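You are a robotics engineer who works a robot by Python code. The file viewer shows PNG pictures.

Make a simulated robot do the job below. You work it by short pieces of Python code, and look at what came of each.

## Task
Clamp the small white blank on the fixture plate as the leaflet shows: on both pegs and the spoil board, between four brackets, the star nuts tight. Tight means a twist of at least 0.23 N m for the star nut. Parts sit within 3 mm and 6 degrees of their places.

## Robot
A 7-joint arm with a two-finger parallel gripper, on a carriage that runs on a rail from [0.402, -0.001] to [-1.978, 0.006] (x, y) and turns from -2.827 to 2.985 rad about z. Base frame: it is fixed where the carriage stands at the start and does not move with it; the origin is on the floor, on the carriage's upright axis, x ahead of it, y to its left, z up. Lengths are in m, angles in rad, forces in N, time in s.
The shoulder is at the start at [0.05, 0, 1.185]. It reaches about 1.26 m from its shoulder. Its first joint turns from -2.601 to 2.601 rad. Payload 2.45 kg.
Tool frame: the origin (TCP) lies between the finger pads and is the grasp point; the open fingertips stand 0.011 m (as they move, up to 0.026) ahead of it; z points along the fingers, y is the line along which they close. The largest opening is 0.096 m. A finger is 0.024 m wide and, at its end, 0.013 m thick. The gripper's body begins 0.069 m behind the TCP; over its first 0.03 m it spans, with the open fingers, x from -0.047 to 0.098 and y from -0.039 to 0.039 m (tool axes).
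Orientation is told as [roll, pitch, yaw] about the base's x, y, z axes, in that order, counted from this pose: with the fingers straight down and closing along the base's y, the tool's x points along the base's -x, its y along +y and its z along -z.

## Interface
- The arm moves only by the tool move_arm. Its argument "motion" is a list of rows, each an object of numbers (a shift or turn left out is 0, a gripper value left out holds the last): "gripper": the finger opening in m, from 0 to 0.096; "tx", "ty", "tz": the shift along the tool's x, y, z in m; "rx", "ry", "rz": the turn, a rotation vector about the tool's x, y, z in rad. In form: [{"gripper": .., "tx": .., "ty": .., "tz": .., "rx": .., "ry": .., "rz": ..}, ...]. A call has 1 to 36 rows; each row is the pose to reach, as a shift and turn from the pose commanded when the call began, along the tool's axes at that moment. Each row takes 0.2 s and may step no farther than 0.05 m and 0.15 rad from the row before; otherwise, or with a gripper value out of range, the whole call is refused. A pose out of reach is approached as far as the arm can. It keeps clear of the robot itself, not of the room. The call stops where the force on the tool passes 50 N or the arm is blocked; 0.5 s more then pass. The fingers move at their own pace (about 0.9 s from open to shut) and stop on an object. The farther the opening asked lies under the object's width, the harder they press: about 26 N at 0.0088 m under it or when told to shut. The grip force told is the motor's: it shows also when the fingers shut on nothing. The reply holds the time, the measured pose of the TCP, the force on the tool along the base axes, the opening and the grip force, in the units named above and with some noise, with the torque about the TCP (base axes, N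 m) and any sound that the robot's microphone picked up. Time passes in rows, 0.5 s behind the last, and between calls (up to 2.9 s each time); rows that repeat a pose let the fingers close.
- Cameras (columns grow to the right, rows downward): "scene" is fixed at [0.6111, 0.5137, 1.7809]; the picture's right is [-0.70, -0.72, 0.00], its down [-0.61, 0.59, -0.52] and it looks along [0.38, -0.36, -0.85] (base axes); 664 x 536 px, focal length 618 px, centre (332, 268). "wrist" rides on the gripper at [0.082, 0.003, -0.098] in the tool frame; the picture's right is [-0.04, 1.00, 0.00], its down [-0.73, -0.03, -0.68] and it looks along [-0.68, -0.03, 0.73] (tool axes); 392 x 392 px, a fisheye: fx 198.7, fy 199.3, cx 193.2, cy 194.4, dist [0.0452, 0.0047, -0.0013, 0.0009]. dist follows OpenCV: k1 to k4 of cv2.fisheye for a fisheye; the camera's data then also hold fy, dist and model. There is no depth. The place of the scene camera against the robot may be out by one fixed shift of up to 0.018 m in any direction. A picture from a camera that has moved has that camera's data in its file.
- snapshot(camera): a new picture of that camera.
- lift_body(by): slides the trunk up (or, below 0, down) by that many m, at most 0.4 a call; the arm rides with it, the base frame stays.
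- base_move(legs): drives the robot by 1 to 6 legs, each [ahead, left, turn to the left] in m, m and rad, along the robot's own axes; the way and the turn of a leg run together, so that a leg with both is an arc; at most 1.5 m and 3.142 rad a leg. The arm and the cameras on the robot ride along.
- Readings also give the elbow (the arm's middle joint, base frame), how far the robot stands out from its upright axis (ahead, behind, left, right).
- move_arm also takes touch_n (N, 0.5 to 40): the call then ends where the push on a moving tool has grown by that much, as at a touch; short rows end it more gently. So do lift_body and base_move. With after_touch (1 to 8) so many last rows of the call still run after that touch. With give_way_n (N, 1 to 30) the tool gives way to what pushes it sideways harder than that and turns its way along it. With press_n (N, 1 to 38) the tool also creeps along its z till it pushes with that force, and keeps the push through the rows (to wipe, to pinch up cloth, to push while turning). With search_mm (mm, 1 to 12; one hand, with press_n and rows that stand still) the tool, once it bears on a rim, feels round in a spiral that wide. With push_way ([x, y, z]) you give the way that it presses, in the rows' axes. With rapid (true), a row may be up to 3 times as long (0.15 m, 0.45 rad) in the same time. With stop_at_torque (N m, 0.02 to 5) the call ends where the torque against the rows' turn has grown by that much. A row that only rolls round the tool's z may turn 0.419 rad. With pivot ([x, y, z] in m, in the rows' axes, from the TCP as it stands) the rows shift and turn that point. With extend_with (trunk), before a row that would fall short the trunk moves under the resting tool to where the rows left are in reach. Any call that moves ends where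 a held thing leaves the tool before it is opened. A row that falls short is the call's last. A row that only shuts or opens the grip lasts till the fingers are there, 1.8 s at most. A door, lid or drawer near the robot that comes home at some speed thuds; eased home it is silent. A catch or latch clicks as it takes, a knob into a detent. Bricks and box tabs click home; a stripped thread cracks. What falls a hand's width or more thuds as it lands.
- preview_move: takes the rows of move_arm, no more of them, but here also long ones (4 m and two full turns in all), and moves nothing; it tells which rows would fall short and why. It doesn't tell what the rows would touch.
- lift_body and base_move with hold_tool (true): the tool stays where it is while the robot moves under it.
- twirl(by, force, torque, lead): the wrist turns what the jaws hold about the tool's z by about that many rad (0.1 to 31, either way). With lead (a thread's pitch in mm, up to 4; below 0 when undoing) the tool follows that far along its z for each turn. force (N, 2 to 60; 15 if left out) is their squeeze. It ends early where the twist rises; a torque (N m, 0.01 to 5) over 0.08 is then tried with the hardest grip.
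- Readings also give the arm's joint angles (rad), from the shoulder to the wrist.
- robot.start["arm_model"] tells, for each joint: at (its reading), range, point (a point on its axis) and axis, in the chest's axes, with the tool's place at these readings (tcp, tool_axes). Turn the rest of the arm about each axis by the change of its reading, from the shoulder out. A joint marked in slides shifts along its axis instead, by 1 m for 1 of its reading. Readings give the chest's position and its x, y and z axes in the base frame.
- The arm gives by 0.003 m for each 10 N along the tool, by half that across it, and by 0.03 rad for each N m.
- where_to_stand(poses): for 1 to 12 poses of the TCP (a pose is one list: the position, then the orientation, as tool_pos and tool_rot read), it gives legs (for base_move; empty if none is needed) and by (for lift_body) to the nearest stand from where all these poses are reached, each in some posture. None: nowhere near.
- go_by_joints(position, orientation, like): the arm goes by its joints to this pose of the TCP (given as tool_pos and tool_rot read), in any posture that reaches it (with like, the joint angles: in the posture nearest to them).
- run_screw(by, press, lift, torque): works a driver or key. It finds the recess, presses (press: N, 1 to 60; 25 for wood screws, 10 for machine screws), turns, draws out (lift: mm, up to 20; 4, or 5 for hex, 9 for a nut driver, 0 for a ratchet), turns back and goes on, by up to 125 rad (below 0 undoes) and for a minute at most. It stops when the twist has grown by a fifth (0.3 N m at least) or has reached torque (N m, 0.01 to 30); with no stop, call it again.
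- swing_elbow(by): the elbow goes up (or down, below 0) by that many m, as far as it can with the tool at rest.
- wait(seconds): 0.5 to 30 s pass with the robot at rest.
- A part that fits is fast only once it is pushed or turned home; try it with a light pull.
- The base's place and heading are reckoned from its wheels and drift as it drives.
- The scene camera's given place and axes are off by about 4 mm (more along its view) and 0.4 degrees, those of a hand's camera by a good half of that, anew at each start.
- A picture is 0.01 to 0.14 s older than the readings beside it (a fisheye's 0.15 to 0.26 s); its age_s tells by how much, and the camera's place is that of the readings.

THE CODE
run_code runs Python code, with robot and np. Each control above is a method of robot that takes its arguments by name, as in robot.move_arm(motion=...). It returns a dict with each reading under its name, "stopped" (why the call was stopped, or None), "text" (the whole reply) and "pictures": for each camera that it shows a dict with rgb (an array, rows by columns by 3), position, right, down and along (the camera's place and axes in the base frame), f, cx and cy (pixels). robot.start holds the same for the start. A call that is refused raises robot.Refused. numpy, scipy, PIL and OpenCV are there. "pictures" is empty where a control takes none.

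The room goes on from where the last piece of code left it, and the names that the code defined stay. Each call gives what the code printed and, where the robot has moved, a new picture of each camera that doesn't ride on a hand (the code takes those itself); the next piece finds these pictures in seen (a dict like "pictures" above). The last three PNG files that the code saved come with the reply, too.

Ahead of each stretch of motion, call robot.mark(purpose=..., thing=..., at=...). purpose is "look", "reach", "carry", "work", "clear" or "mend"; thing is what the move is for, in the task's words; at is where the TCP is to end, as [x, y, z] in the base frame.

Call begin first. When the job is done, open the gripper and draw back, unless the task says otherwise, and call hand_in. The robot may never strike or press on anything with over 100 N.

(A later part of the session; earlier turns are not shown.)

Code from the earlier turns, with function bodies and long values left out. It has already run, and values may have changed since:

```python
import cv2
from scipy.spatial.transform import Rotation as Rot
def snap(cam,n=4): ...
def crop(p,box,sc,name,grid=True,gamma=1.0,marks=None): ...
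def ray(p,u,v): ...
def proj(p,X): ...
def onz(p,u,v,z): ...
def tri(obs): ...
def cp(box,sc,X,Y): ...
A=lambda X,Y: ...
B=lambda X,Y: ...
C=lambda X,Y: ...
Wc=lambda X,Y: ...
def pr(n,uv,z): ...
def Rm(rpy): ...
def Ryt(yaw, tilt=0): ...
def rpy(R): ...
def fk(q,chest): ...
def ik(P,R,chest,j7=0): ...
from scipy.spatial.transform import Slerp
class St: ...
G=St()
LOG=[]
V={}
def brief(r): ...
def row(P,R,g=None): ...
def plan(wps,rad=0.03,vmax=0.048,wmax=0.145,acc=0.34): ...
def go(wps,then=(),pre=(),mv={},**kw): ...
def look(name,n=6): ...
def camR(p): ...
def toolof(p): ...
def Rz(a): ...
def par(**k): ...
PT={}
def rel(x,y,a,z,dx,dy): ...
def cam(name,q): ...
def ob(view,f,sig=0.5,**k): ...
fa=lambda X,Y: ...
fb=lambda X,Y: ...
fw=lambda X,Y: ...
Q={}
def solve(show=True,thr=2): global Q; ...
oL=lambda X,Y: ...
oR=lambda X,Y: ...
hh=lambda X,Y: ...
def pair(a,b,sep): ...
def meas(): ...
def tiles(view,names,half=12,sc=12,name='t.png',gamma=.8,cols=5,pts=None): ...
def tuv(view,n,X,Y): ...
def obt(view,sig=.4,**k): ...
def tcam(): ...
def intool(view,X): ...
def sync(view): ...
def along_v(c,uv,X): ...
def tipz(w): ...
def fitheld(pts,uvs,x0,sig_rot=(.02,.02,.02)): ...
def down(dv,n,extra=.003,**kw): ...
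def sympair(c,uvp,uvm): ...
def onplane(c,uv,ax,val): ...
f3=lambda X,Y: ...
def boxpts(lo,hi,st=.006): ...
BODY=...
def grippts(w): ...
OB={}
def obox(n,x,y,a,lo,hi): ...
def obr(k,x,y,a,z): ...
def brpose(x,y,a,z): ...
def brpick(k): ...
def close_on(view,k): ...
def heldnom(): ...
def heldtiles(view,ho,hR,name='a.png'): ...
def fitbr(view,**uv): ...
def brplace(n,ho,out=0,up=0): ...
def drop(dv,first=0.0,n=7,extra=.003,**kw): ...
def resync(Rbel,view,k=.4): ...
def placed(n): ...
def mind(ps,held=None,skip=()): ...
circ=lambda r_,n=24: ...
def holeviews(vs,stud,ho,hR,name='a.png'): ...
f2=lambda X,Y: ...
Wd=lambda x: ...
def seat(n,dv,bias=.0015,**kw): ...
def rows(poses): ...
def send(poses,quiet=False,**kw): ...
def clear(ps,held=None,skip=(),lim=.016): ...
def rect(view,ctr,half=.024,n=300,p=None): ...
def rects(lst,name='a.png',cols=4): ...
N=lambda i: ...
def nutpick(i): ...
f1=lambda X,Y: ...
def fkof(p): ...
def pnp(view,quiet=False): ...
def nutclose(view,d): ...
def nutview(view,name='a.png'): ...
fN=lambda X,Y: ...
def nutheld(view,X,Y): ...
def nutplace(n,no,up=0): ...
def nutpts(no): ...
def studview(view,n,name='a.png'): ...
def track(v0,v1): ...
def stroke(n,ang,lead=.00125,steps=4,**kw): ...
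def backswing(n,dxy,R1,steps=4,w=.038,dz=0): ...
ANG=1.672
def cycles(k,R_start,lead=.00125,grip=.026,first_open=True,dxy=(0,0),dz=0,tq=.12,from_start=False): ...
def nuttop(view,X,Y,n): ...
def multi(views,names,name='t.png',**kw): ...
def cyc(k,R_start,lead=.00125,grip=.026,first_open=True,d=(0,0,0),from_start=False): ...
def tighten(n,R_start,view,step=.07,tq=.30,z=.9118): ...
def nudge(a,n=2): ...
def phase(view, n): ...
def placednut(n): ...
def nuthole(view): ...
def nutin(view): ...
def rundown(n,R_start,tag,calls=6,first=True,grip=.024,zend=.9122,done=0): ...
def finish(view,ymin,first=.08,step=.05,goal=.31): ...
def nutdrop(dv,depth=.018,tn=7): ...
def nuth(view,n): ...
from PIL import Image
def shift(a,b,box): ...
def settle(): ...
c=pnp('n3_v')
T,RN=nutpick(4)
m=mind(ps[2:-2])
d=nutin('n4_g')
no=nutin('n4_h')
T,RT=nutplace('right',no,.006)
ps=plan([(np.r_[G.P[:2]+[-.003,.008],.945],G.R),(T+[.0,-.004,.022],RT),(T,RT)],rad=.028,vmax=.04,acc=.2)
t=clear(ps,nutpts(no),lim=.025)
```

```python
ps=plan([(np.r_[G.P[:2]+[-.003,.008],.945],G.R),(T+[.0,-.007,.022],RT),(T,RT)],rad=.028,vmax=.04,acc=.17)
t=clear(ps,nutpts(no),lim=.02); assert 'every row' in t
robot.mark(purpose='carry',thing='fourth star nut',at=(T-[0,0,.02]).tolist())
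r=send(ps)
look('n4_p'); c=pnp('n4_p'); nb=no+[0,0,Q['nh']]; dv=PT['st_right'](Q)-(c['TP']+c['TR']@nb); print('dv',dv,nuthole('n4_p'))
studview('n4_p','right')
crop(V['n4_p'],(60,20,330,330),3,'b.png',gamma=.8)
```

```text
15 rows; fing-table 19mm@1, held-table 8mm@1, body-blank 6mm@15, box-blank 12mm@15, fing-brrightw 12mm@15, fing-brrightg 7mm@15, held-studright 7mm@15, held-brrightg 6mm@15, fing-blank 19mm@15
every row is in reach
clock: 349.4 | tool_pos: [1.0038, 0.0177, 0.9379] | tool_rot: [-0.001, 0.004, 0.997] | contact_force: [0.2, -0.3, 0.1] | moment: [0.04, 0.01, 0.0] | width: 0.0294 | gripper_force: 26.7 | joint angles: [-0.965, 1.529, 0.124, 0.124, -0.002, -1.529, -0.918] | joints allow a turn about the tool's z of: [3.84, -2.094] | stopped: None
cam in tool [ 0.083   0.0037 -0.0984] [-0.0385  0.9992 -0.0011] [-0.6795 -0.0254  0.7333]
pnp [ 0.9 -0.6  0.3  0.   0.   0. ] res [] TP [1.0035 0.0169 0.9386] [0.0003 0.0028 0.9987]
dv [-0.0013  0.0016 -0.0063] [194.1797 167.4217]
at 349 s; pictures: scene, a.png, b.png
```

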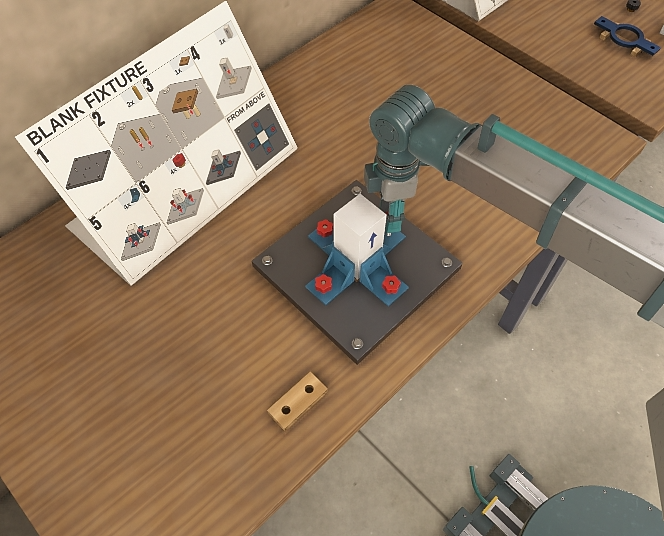

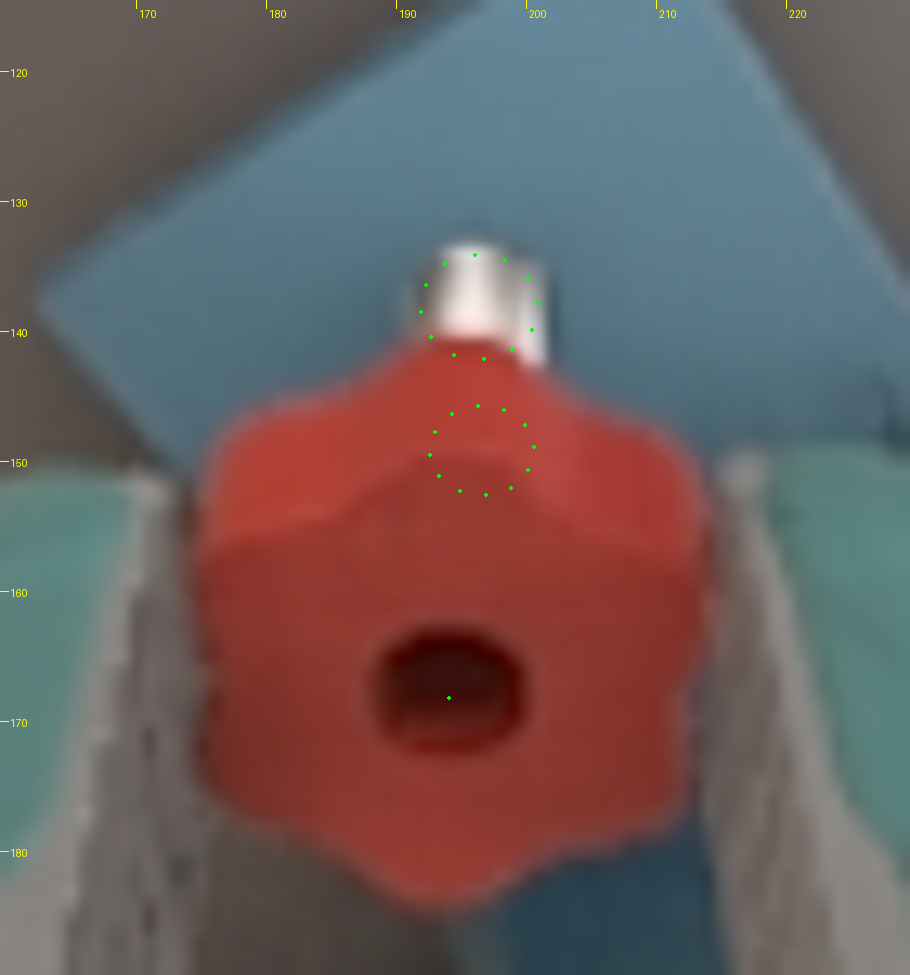

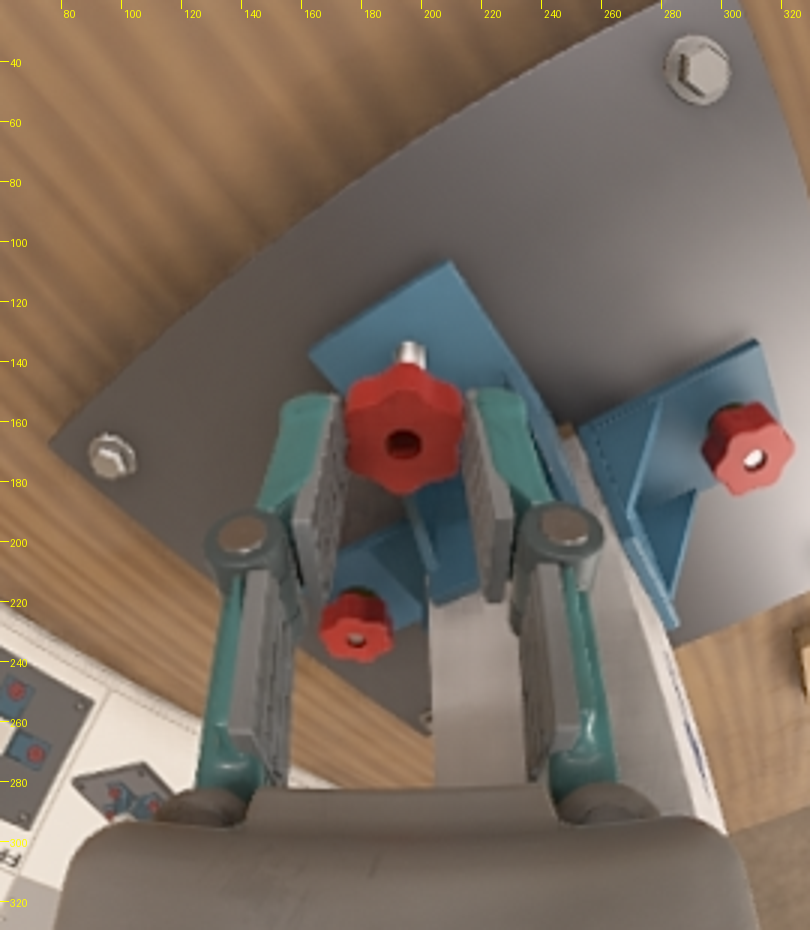

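```python
Rb=G.R.copy(); Pb=G.P.copy()
r=nutdrop(dv*[.6,.6,1],depth=.019)
look('n4_i'); c=pnp('n4_i'); dv2=PT['st_right'](Q)-(c['TP']+c['TR']@nb); print('dv',dv2,nuthole('n4_i'))
studview('n4_i','right')
```

```text
clock: 351.4 | tool_pos: [1.0019, 0.0179, 0.9316] | tool_rot: [-0.001, 0.004, 0.997] | contact_force: [0.1, 0.1, 0.4] | moment: [0.02, 0.02, 0.05] | width: 0.0294 | gripper_force: 25.7 | joint angles: [-0.967, 1.52, 0.122, 0.122, -0.002, -1.52, -0.915] | joints allow a turn about the tool's z of: [3.84, -2.094] | stopped in row 8: the force on the tool changed by as much as was asked; the commanded pose now lies on the row's line, as far along as the tool got | stopped: stopped in row 8: the force on the tool changed by as much as was asked; the commanded pose now lies on the row's line, as far along as the tool got
cam in tool [ 0.0816  0.0041 -0.0986] [-0.0392  0.9992 -0.0008] [-0.6798 -0.0261  0.733 ]
pnp [-0.3 -1.5  0.1  0.   0.   0. ] res [] TP [1.0009 0.0176 0.9324] [-0.      0.0024  0.998 ]
dv [ 0.0013  0.0009 -0.0001] [194.1757 167.4769]
at 351 s; pictures: scene, a.png
```

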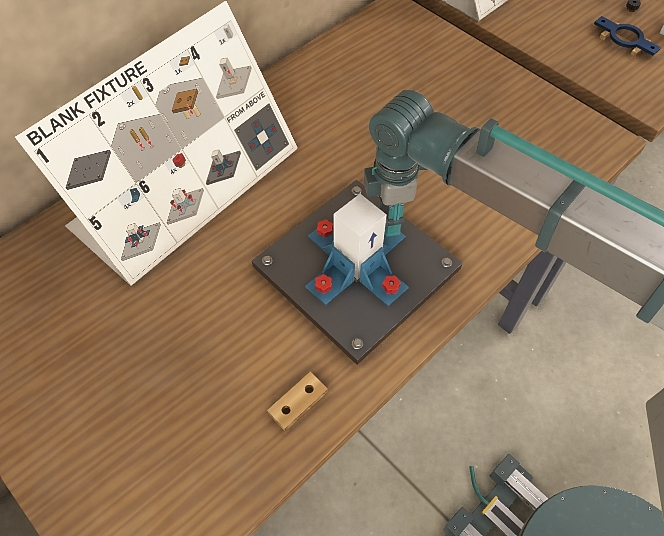

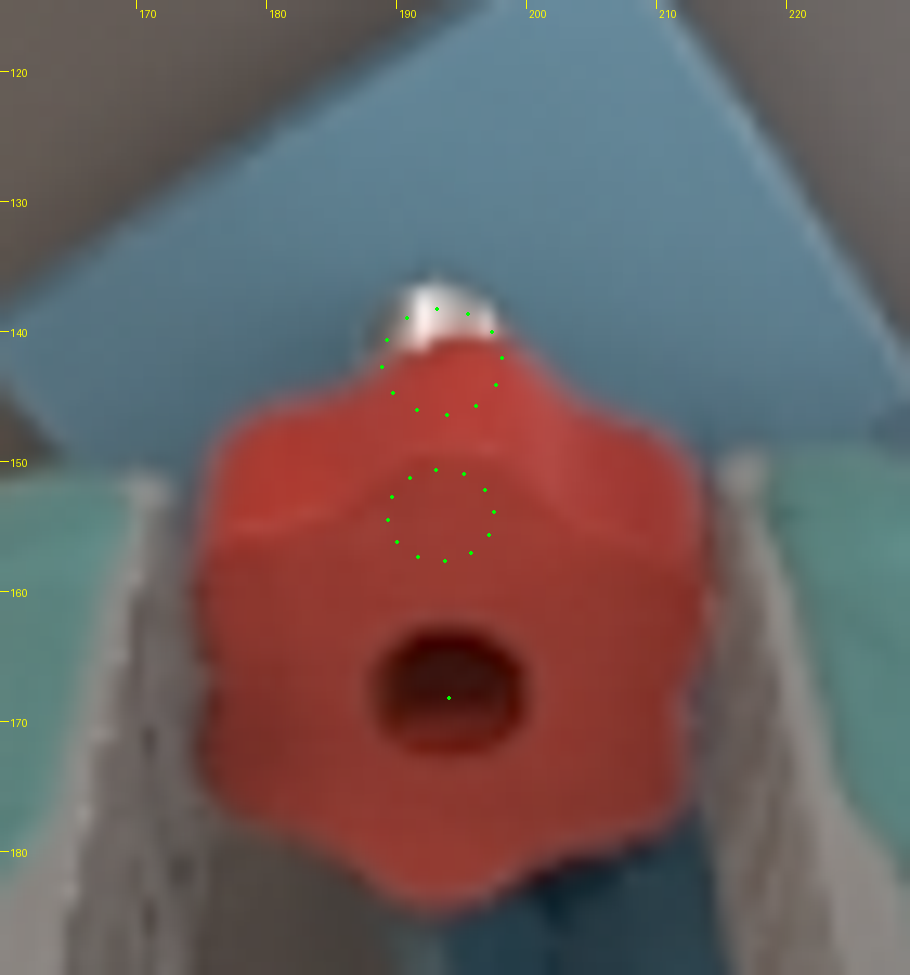

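```python
print([k for k in V if k.startswith('n3')])
ims=[]
for v,n in [('n1_i','far'),('n1_j','far'),('n3_i','left'),('n4_i','right')]:
    cc=cam(v,Q); a=V[v]['rgb'][128:178,180:208]; a=cv2.resize(a,None,fx=16,fy=16,interpolation=cv2.INTER_CUBIC).clip(0,255)
    a=np.ascontiguousarray((255*(a/255.)**.7).astype(np.uint8))
    pr=proj(cc,PT['sm_'+n](Q)+circ(.0043,16))
    for u,w in pr: cv2.circle(a,(int((u-180+.5)*16),int((w-128+.5)*16)),2,(0,255,0),-1)
    for w in range(130,178,5): cv2.putText(a,str(w),(0,int((w-128+.5)*16)+4),0,.4,(255,255,0)); cv2.line(a,(28,int((w-128+.5)*16)),(40,int((w-128+.5)*16)),(255,255,0))
    for u in range(185,208,5): cv2.putText(a,str(u),(int((u-180+.5)*16)-10,12),0,.4,(255,255,0)); cv2.line(a,(int((u-180+.5)*16),16),(int((u-180+.5)*16),30),(255,255,0))
    ims.append(a); print(v,'hole',nuthole(v),'TP',cc['TP'],'stud tip in tool',cc['TR'].T@(PT['st_'+n](Q)-cc['TP']),'base px',proj(cc,PT['sm_'+n](Q)))
Image.fromarray(np.hstack(ims)).save('a.png')
for v,n in [('n1_k','far'),('n2_i','near'),('n3_j','left')]:
    cc=cam(v,Q); print(v,'hole',nuthole(v),'TP',cc['TP'],'stud tip in tool',cc['TR'].T@(PT['st_'+n](Q)-cc['TP']))
```

```text
['n3_g', 'n3_h', 'n3_p', 'n3_i', 'n3_j', 'n3_k', 'n3_l', 'n3_m', 'n3_t', 'n3_u', 'n3_v']
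n1_i hole [194.058  169.5339] TP [1.0791 0.0985 0.9306] stud tip in tool [0.0032 0.0005 0.0355] base px [[195.0084 139.9263]]
n1_j hole [194.061  169.5274] TP [1.0809 0.0972 0.9285] stud tip in tool [0.001  0.0004 0.0333] base px [[194.9712 143.4282]]
n3_i hole [194.4739 174.149 ] TP [0.9998 0.1751 0.9295] stud tip in tool [-0.0028 -0.0005  0.0343] base px [[193.9817 146.7756]]
n4_i hole [194.1757 167.4769] TP [1.0009 0.0176 0.9324] stud tip in tool [ 0.     -0.0009  0.0372] base px [[193.4997 142.3681]]
n1_k hole [194.0483 169.442 ] TP [1.0803 0.0973 0.9171] stud tip in tool [0.0016 0.0001 0.0219]
n2_i hole [194.1938 169.6395] TP [0.9214 0.0972 0.9183] stud tip in tool [ 0.0006 -0.0005  0.0231]
n3_j hole [194.4635 174.3215] TP [1.0001 0.1746 0.9179] stud tip in tool [-0.0026  0.0001  0.0227]
at 351 s; pictures: a.png
```

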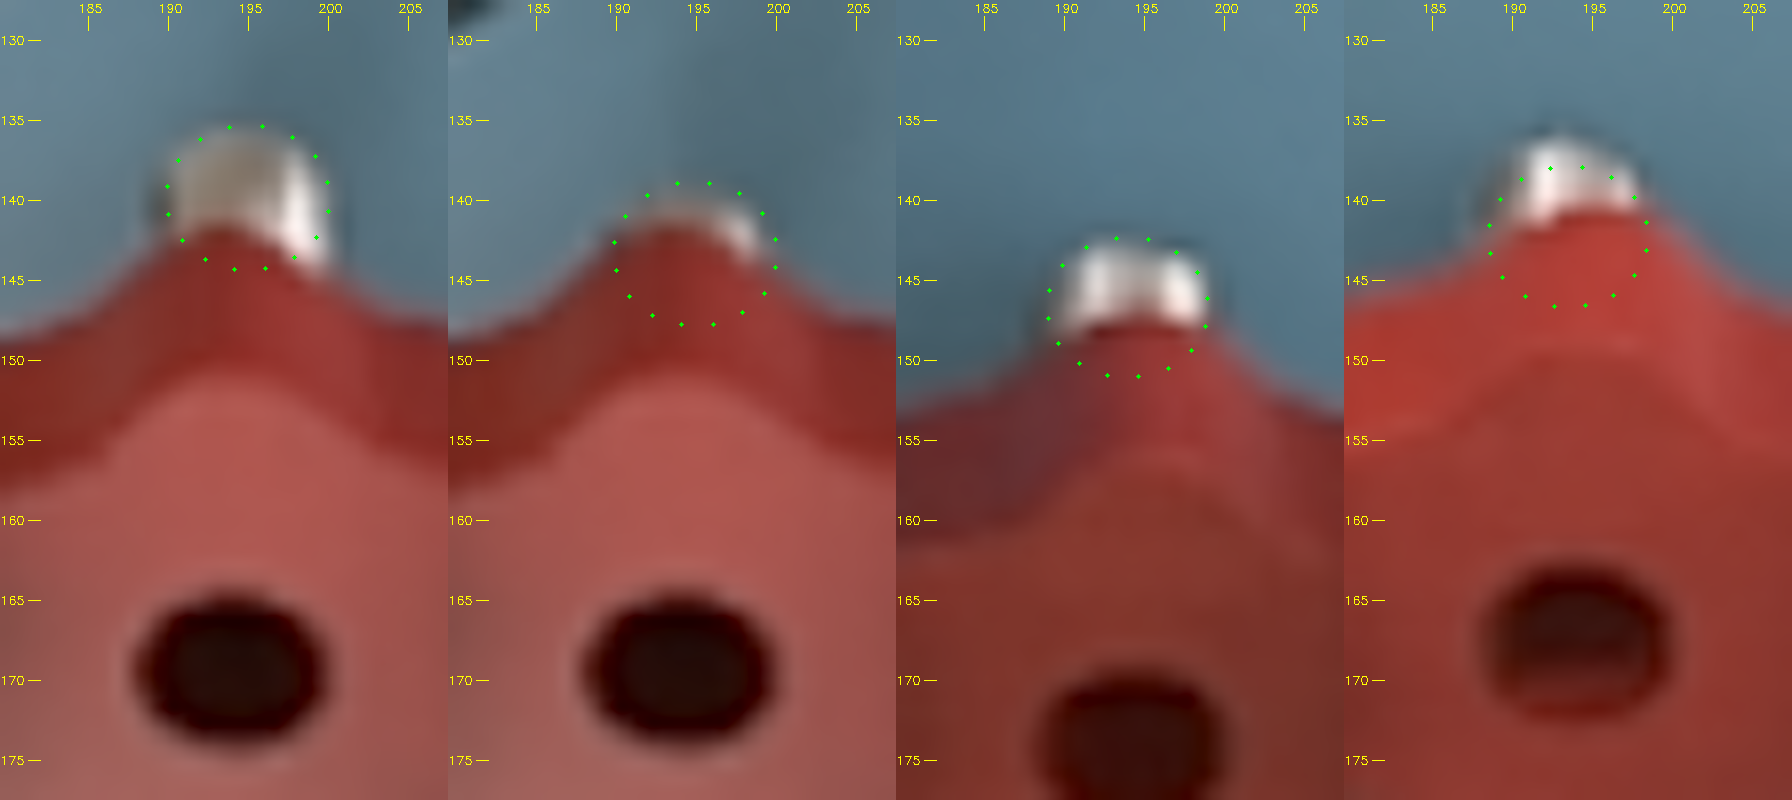

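```python
G.P=np.r_[(Pb+dv*.6)[:2],c['TP'][2]]; G.R=Rb.copy(); Pb2=G.P+[.0009,-.0006,0]
r=nutdrop(np.array([.0009,-.0006,0]),depth=.019,tn=9)
look('n4_j'); c=pnp('n4_j'); dv2=PT['st_right'](Q)-(c['TP']+c['TR']@nb); print('dv',dv2,nuthole('n4_j'))
studview('n4_j','right')
```

```text
clock: 354.2 | tool_pos: [1.0032, 0.0194, 0.9176] | tool_rot: [0.0, -0.002, 0.999] | contact_force: [-0.8, 0.7, 0.4] | moment: [0.1, 0.01, -0.01] | width: 0.0294 | gripper_force: 25.7 | joint angles: [-0.967, 1.499, 0.124, 0.124, 0.002, -1.499, -0.916] | joints allow a turn about the tool's z of: [3.84, -2.094] | stopped in row 10: the force on the tool changed by as much as was asked; the commanded pose now lies on the row's line, as far along as the tool got | stopped: stopped in row 10: the force on the tool changed by as much as was asked; the commanded pose now lies on the row's line, as far along as the tool got
cam in tool [ 0.0812  0.0045 -0.0992] [-0.042   0.9991 -0.0015] [-0.6786 -0.0275  0.734 ]
pnp [ 0.2 -1.9 -0.6  0.   0.   0. ] res [] TP [1.0026 0.0191 0.9182] [ 0.0018 -0.0021  0.9971]
dv [-0.0006 -0.0008  0.0142] [194.2241 167.5574]
at 354 s; pictures: scene, a.png
```

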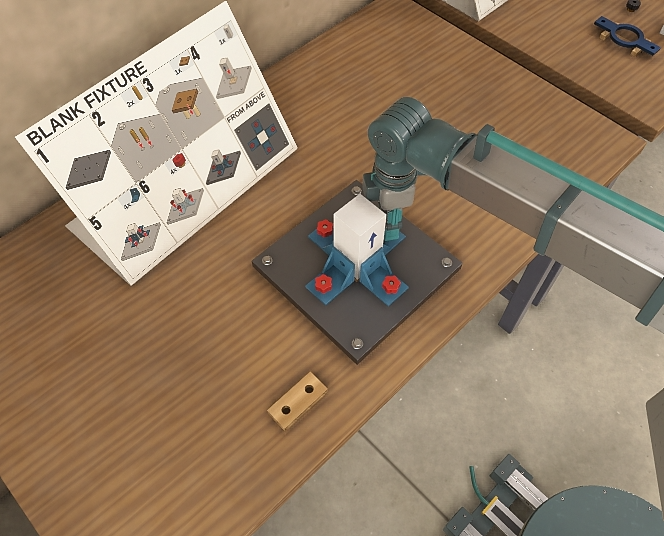

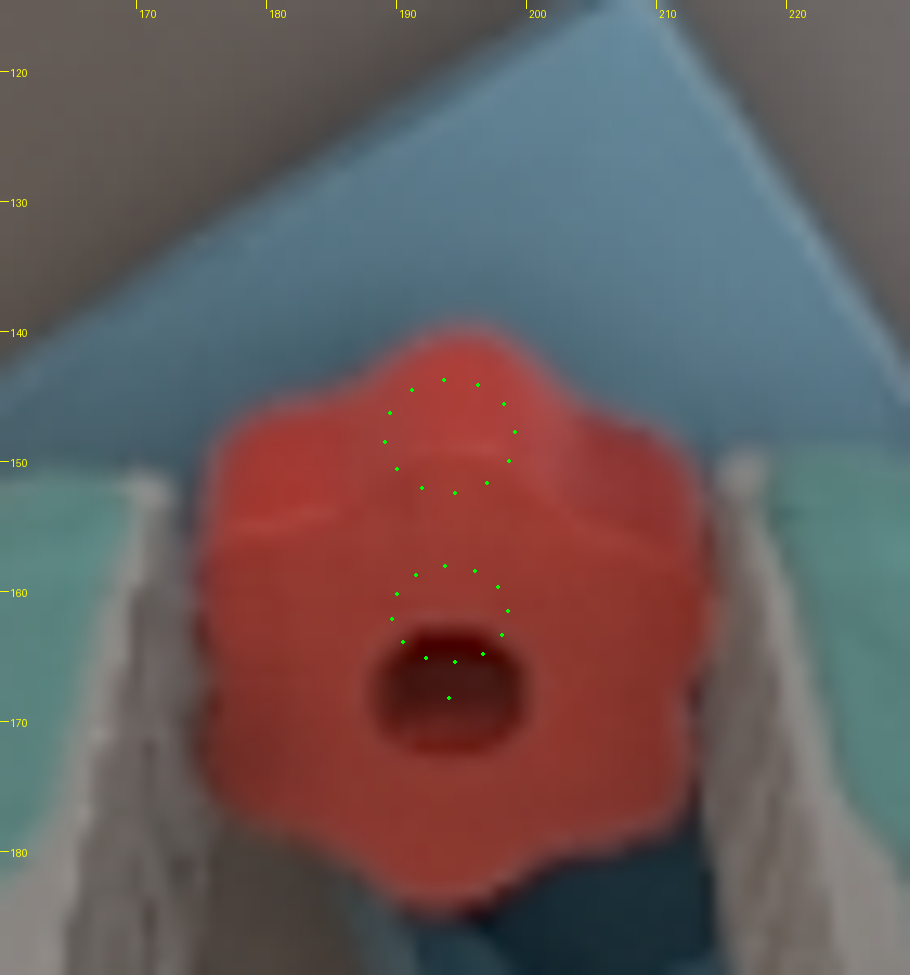

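```python
G.P=np.r_[Pb2[:2],c['TP'][2]]; G.R=Rb.copy(); s=PT['st_right'](Q); print(s,G.P)
ax=np.r_[s[:2],G.P[2]]; P0=G.P.copy()
ps=[(ax+Rz(-a)@(P0-ax)-[0,0,.0015*a/2/np.pi],Rb@Rz(a),.016) for a in ANG*np.arange(1,5)/4]
G.P,G.R=ps[-1][0].copy(),ps[-1][1].copy()
ps+=cyc(3,Rb,lead=.0015,grip=.024,d=np.r_[(s-G.P)[:2],0])
G.P,G.R=P0,Rb.copy()
t=clear(ps,lim=.012)
print(mind(ps,skip=('brrightg','studright','NUTright')))
assert mind(ps,skip=('brrightg','studright','NUTright'))>.002
robot.mark(purpose='work',thing='fourth star nut',at=(PT['sm_right'](Q)+[0,0,.036]).tolist())
r=send(ps,stop_at_torque=.12)
look('n4_k'); c=pnp('n4_k'); print(nuth('n4_k','right'))
```

```text
[1.0015 0.017  0.8952] [1.0022 0.0187 0.9182]
34 rows; body-blank 3mm@1, box-blank 3mm@9, fing-studright 2mm@4, fing-brrightw 5mm@16, fing-brrightg 0mm@1, cam-blank 1mm@14, fing-blank 10mm@16
every row is in reach
0.001436945439226147
Traceback (most recent call last):
  File "code125", line 9, in <module>
    assert mind(ps,skip=('brrightg','studright','NUTright'))>.002
           ^^^^^^^^^^^^^^^^^^^^^^^^^^^^^^^^^^^^^^^^^^^^^^^^^^^^^^
AssertionError
at 354 s; pictures: scene
```

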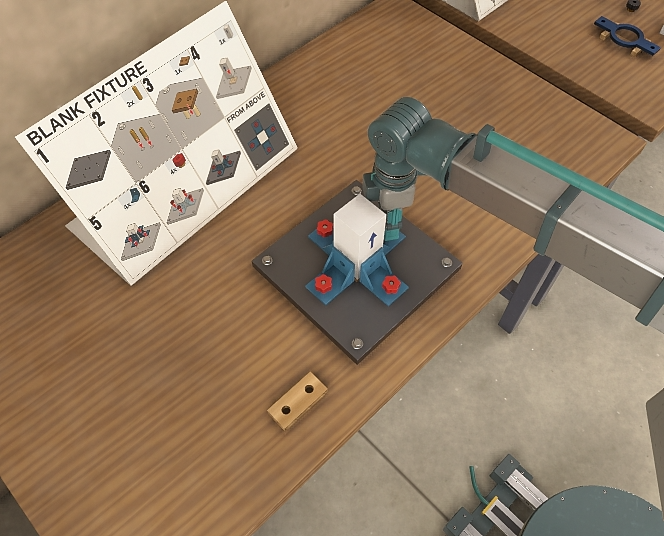

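```python
for n,y,z in [('far',.888,.9113),('near',2.244,.912),('left',.676,.912),('right',rpy(Rb)[2]-ANG,.912),('right',rpy(Rb)[2]-ANG,.917),('right',rpy(Rb)[2]-ANG+.04,.912)]:
    P=np.r_[PT['st_'+n](Q)[:2],z]; R=Ryt(y); X=BODY['cam']@R.T+P; o,M,lo,hi=OB['blank']; Y=(X-o)@M; dd=np.linalg.norm(np.maximum(0,np.maximum(lo-Y,Y-hi)),axis=1); print(n,y,z,dd.min(),BODY['cam'][dd.argmin()])
print(BODY['cam'].min(0),BODY['cam'].max(0),OB['blank'])
```

```text
far 0.888 0.9113 0.0020713776103120337 [ 0.0537  0.02   -0.0969]
near 2.244 0.912 0.0037771662285440875 [ 0.0537 -0.017  -0.0912]
left 0.676 0.912 0.003938099229248876 [ 0.0537 -0.017  -0.0912]
right -0.6821010974776137 0.912 0.001436945439226147 [ 0.0537  0.02   -0.0912]
right -0.6821010974776137 0.917 0.001436945439226147 [ 0.0537  0.02   -0.0856]
right -0.6421010974776137 0.912 0.003105025303532723 [ 0.0537  0.02   -0.0912]
[ 0.026 -0.017 -0.125] [ 0.098  0.02  -0.08 ] (array([1.0013, 0.0967, 0.    ]), array([[ 1.   ,  0.006,  0.   ],
       [-0.006,  1.   , -0.   ],
       [-0.   ,  0.   ,  1.   ]]), array([-0.029, -0.029,  0.   ]), array([0.029 , 0.029 , 1.0082]))
at 354 s; pictures: none, as the robot has not moved
```

```python
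robot.mark(purpose='work',thing='fourth star nut',at=(PT['sm_right'](Q)+[0,0,.036]).tolist())
r=send(ps,stop_at_torque=.12)
look('n4_k'); c=pnp('n4_k'); print(nuth('n4_j','right'),nuth('n4_k','right'))
S=snap('scene',4); crop(S,(320,150,430,270),8,'b.png')
```

```text
clock: 364.5 | tool_pos: [1.0039, 0.0166, 0.9158] | tool_rot: [-0.002, -0.003, -0.678] | contact_force: [-1.3, -1.9, -0.9] | moment: [0.0, -0.04, 0.07] | width: 0.0294 | gripper_force: 13.1 | joint angles: [-0.967, 1.496, 0.124, 0.124, -0.003, -1.497, 0.761] | joints allow a turn about the tool's z of: [2.094, -3.665] | stopped: None
cam in tool [ 0.0839  0.0021 -0.0972] [-0.0416  0.9992  0.0011] [-0.6763 -0.0289  0.736 ]
pnp [ 1.1 -0.6  1.2  0.   0.   0. ] res [] TP [1.0026 0.0165 0.9159] [-0.0027 -0.     -0.6794]
(array([194.2241, 167.5574]), np.float64(0.9023), array([-0.0964,  0.0144]), array([1.0026, 0.0191, 0.9182])) (array([194.1909, 171.5948]), np.float64(0.9031), array([-0.1422, -0.0144]), array([1.0026, 0.0165, 0.9159]))
at 364 s; pictures: scene, b.png
```

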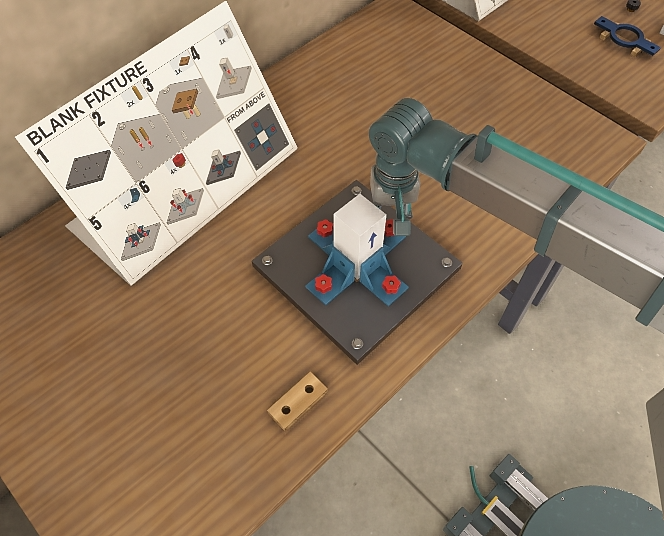

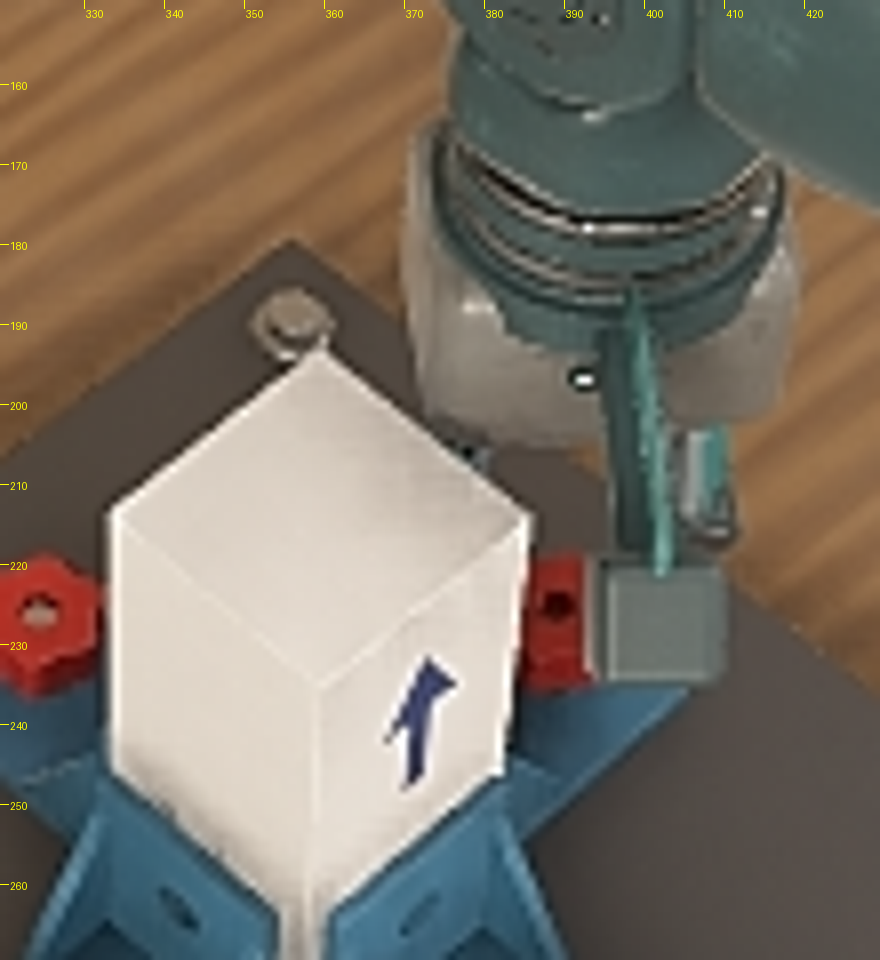

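```python
r=rundown('right',Rb,'n4_t',first=False,done=4,calls=4)
print(nuth('n4_t','right')); studview('n4_t','right')
```

```text
clock: 374.1 | tool_pos: [1.0027, 0.0173, 0.9154] | tool_rot: [-0.003, 0.005, -0.677] | contact_force: [-2.6, 1.0, 0.7] | moment: [0.03, 0.05, 0.0] | width: 0.0286 | gripper_force: 11.8 | joint angles: [-0.965, 1.494, 0.124, 0.124, 0.0, -1.499, 0.757] | joints allow a turn about the tool's z of: [2.094, -3.665] | stopped: None
clock: 383.9 | tool_pos: [1.0024, 0.0173, 0.9154] | tool_rot: [-0.004, 0.0, -0.678] | contact_force: [-1.9, 1.8, 1.8] | moment: [0.06, 0.06, 0.05] | width: 0.0286 | gripper_force: 12.0 | joint angles: [-0.965, 1.494, 0.124, 0.124, -0.002, -1.494, 0.759] | joints allow a turn about the tool's z of: [2.269, -3.665] | stopped: None
clock: 393.5 | tool_pos: [1.0016, 0.0178, 0.9124] | tool_rot: [-0.001, 0.002, -0.678] | contact_force: [-2.1, 1.5, 1.9] | moment: [-0.09, 0.06, 0.02] | width: 0.0286 | gripper_force: 12.6 | joint angles: [-0.965, 1.492, 0.124, 0.124, 0.0, -1.494, 0.757] | joints allow a turn about the tool's z of: [2.094, -3.665] | stopped: None
clock: 403.5 | tool_pos: [1.0028, 0.018, 0.9112] | tool_rot: [0.0, 0.002, -0.668] | contact_force: [-2.2, 1.6, 0.2] | moment: [-0.02, -0.01, 0.02] | width: 0.0286 | gripper_force: 12.6 | joint angles: [-0.963, 1.491, 0.124, 0.124, 0.002, -1.491, 0.747] | joints allow a turn about the tool's z of: [2.269, -3.665] | stopped: None
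strokes up to 16
cam in tool [ 0.0828  0.0021 -0.0972] [-0.038   0.9992 -0.0009] [-0.6803 -0.0252  0.7325]
pnp [ 0.3 -0.7  1.   0.   0.   0. ] res [] TP [1.0023 0.0171 0.9116] [ 0.0011 -0.0003 -0.6658]
(array([194.4741, 173.5569]), np.float64(0.9002), array([-0.8281, -0.0421]), array([1.0023, 0.0171, 0.9116]))
at 403 s; pictures: scene, a.png
```

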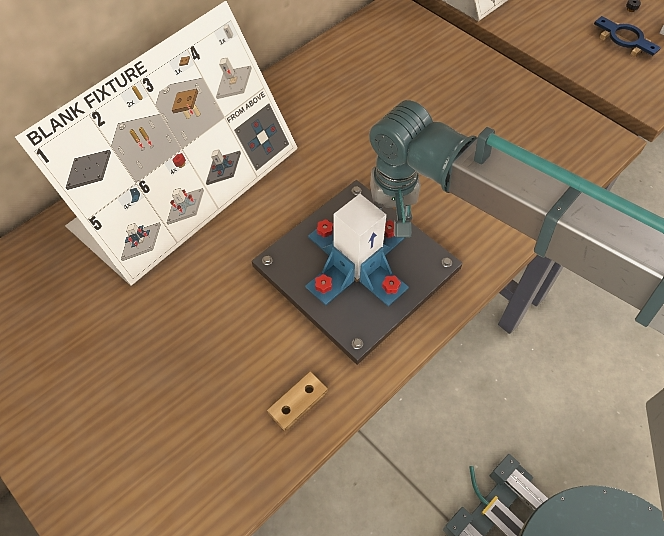

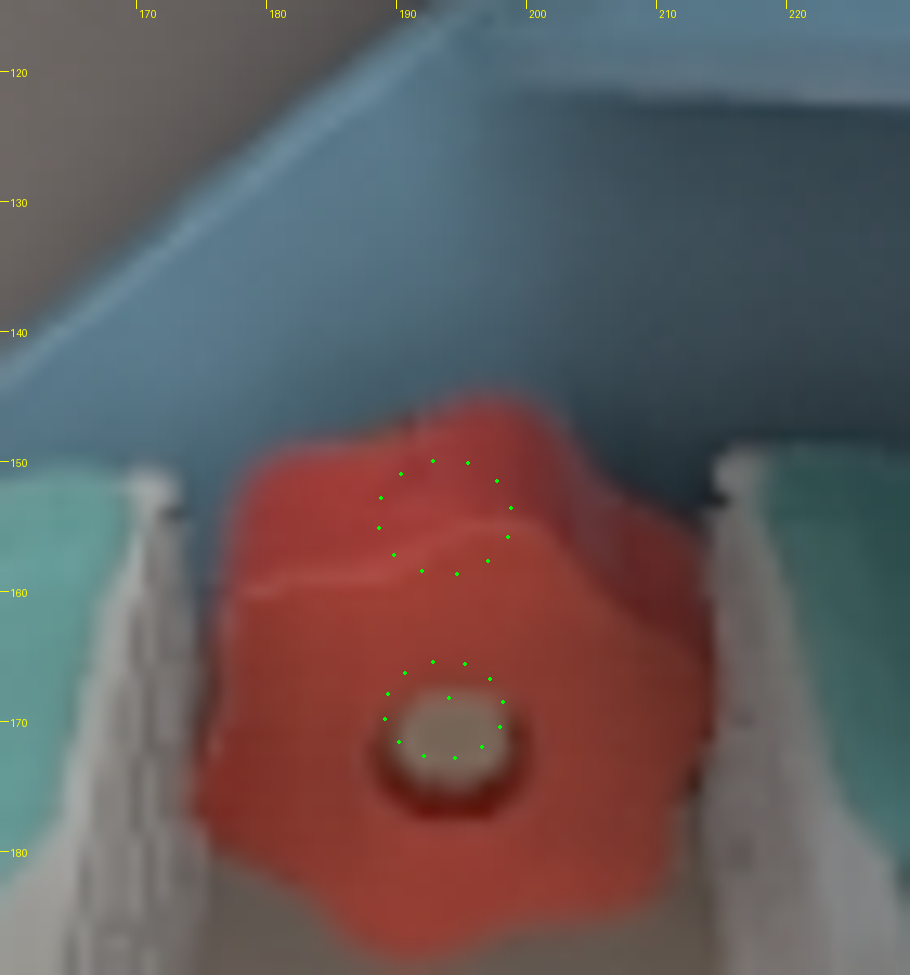

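```python
P=G.P.copy(); R=G.R.copy(); sl=Slerp([0,1],Rot.from_matrix([R,Rb])); print(P)
ps=[(P,R,.037)]+[(P,sl(i/4).as_matrix(),.037) for i in range(1,5)]+[(P,Rb,.018)]+[(P,Rb@Rz(1.5*i/10),.018) for i in range(1,11)]
r=send(ps,stop_at_torque=.18)
look('n4_u'); c=pnp('n4_u')
```

```text
[1.0015 0.017  0.9126]
clock: 407.2 | tool_pos: [1.0029, 0.018, 0.9112] | tool_rot: [0.002, 0.006, 0.445] | contact_force: [-0.1, 1.3, -0.3] | moment: [0.1, 0.04, -0.2] | width: 0.0284 | gripper_force: 25.6 | joint angles: [-0.965, 1.491, 0.124, 0.124, 0.0, -1.496, -0.365] | joints allow a turn about the tool's z of: [3.316, -2.618] | stopped in row 11: the torque grew by the amount asked; the commanded pose is now the measured one | stopped: stopped in row 11: the torque grew by the amount asked; the commanded pose is now the measured one
cam in tool [ 0.0828  0.003  -0.0982] [-0.0393  0.9992  0.0016] [-0.6783 -0.0279  0.7343]
pnp [-0.1 -0.5  0.4  0.   0.   0. ] res [] TP [1.0021 0.0171 0.9118] [0.0007 0.0065 0.4458]
at 407 s; pictures: scene
```

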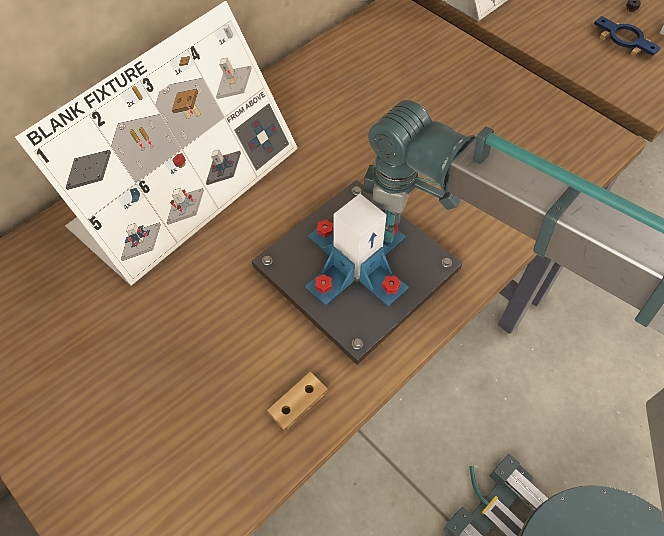

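```python
G.P=c['TP'].copy(); G.R=c['TR'].copy()
r=nudge(.15); r=settle()
for i in range(3):
    if r['moment'][2]>=.29 or np.linalg.norm(r['contact_force'])>7 or 'sound' in r['text']: break
    r=nudge(.05); r=settle()
import linecache
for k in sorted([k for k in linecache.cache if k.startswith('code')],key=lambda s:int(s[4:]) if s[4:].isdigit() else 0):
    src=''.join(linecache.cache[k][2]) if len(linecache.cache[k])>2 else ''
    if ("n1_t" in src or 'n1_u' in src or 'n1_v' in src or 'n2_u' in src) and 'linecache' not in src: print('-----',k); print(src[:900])
```

```text
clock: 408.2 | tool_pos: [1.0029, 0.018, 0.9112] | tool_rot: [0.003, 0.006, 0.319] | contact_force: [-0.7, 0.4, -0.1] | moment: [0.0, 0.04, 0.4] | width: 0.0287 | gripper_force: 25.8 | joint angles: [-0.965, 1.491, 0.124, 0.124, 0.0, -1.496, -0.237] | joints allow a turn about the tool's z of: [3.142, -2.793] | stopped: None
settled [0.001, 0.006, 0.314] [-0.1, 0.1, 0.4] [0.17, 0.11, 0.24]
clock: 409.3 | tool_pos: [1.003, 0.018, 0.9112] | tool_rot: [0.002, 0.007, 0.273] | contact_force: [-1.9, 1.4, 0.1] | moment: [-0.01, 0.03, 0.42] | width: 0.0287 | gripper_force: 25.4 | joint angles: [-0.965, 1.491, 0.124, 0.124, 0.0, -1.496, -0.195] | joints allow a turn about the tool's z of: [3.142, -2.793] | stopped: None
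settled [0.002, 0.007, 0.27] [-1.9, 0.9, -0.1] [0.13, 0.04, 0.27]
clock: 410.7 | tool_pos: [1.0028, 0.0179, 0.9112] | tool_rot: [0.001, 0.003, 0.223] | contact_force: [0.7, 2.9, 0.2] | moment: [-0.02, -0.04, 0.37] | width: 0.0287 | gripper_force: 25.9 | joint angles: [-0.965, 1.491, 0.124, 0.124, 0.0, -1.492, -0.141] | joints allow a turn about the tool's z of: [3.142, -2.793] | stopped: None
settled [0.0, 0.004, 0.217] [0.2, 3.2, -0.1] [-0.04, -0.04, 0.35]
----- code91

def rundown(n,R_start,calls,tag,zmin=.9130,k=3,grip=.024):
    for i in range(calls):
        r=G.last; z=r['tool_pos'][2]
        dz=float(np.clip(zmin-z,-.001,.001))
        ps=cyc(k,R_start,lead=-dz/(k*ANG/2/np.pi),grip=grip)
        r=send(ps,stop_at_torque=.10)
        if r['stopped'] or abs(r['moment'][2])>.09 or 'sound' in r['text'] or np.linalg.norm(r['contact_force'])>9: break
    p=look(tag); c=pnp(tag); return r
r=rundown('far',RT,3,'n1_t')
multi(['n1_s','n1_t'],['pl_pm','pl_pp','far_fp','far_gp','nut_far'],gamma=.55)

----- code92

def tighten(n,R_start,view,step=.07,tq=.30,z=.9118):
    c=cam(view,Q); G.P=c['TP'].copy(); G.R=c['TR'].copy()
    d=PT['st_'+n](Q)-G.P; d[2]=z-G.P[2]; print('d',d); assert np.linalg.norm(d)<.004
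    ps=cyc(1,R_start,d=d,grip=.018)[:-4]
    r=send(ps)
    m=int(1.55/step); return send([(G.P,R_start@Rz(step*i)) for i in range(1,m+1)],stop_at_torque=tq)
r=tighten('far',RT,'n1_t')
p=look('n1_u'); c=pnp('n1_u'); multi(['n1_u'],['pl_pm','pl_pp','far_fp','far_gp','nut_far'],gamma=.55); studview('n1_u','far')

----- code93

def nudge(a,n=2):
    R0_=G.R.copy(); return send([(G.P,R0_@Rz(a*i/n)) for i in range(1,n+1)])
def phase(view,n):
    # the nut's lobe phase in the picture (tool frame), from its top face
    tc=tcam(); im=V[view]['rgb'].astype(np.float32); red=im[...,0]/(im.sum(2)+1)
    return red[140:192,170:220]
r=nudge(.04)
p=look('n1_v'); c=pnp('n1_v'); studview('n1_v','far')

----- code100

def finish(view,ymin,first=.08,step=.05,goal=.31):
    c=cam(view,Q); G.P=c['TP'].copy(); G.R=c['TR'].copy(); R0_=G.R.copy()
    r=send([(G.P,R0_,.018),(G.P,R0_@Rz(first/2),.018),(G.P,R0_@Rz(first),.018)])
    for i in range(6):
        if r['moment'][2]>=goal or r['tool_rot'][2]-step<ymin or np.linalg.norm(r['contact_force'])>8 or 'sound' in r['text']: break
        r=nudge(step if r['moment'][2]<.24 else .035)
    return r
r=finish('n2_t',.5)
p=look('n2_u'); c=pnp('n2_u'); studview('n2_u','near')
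at 411 s; pictures: scene
```

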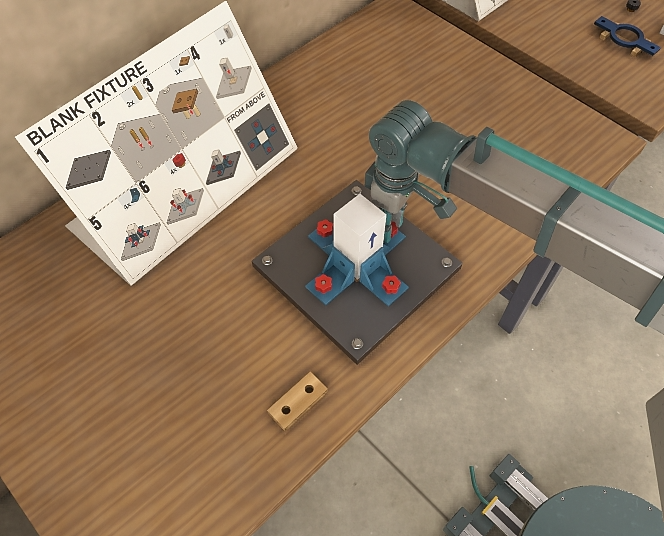

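```python
p=look('n4_v'); c=pnp('n4_v'); placednut('right')
G.P=c['TP'].copy(); G.R=Slerp([0,1],Rot.from_matrix([G.R,Ryt(rpy(G.R)[2])]))(.3).as_matrix(); G.g=.038
E=np.array([.975,-.085,1.09])
ps=plan([(G.P+[0,-.005,.06],G.R,.038),(E,Ryt(.35),.038)],rad=.03,vmax=.04,acc=.2)
t=clear(ps,lim=.02); print([round(mind([q],skip=('brrightg',)),4) for q in ps])
assert 'every row' in t and mind(ps,skip=('brrightg',))>.002
robot.mark(purpose='clear',thing='fourth star nut',at=E.tolist())
send([(G.P,G.R,.038)]); r=send(ps)
look('end'); c=pnp('end')
S=snap('scene',8); crop(S,(290,180,420,320),7,'b.png')
crop(V['end'],(150,40,392,300),4,'a.png',gamma=.8)
crop(S,(10,0,310,290),3.5 if False else 3,'c.png')
```

```text
cam in tool [ 0.0838  0.0018 -0.0978] [-0.0398  0.9992 -0.0008] [-0.6799 -0.0265  0.7328]
pnp [0.6 0.3 0.6 0.  0.  0. ] res [] TP [1.0021 0.0168 0.9117] [0.001  0.0021 0.2174]
10 rows; body-blank 9mm@1, fing-blank 10mm@1, fing-studright 13mm@1, fing-brrightw 5mm@1, fing-brrightg 0mm@1, fing-brrightb 19mm@1, fing-NUTright 5mm@1
every row is in reach
[np.float64(0.0046), np.float64(0.0065), np.float64(0.0094), np.float64(0.0239), np.float64(0.0479), np.float64(0.0743), np.float64(0.095), np.float64(0.1127), np.float64(0.125), np.float64(0.1313)]
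clock: 411.7 | tool_pos: [1.0025, 0.0163, 0.9124] | tool_rot: [0.003, 0.003, 0.208] | contact_force: [-0.4, 0.2, 0.2] | mean force: [0.61, 0.8, -0.07] | moment: [0.0, -0.01, -0.01] | width: 0.0382 | gripper_force: 0.0 | joint angles: [-0.963, 1.491, 0.124, 0.124, 0.0, -1.492, -0.129] | joints allow a turn about the tool's z of: [3.142, -2.793] | stopped: None
clock: 414.2 | tool_pos: [0.9772, -0.0841, 1.0899] | tool_rot: [0.005, -0.001, 0.359] | contact_force: [0.6, -0.2, -0.1] | moment: [-0.02, 0.02, 0.02] | width: 0.0382 | gripper_force: 0.0 | joint angles: [-0.815, 1.749, 0.115, 0.115, 0.005, -1.749, -0.429] | joints allow a turn about the tool's z of: [3.316, -2.443] | stopped: None
cam in tool [ 0.0826  0.0027 -0.0978] [-0.0399  0.9992  0.0016] [-0.6797 -0.0282  0.7329]
pnp [-0.2 -0.5  0.6  0.   0.   0. ] res [] TP [ 0.9767 -0.0851  1.0904] [ 0.0037 -0.0026  0.3593]
at 414 s; pictures: scene, b.png, a.png, c.png
```

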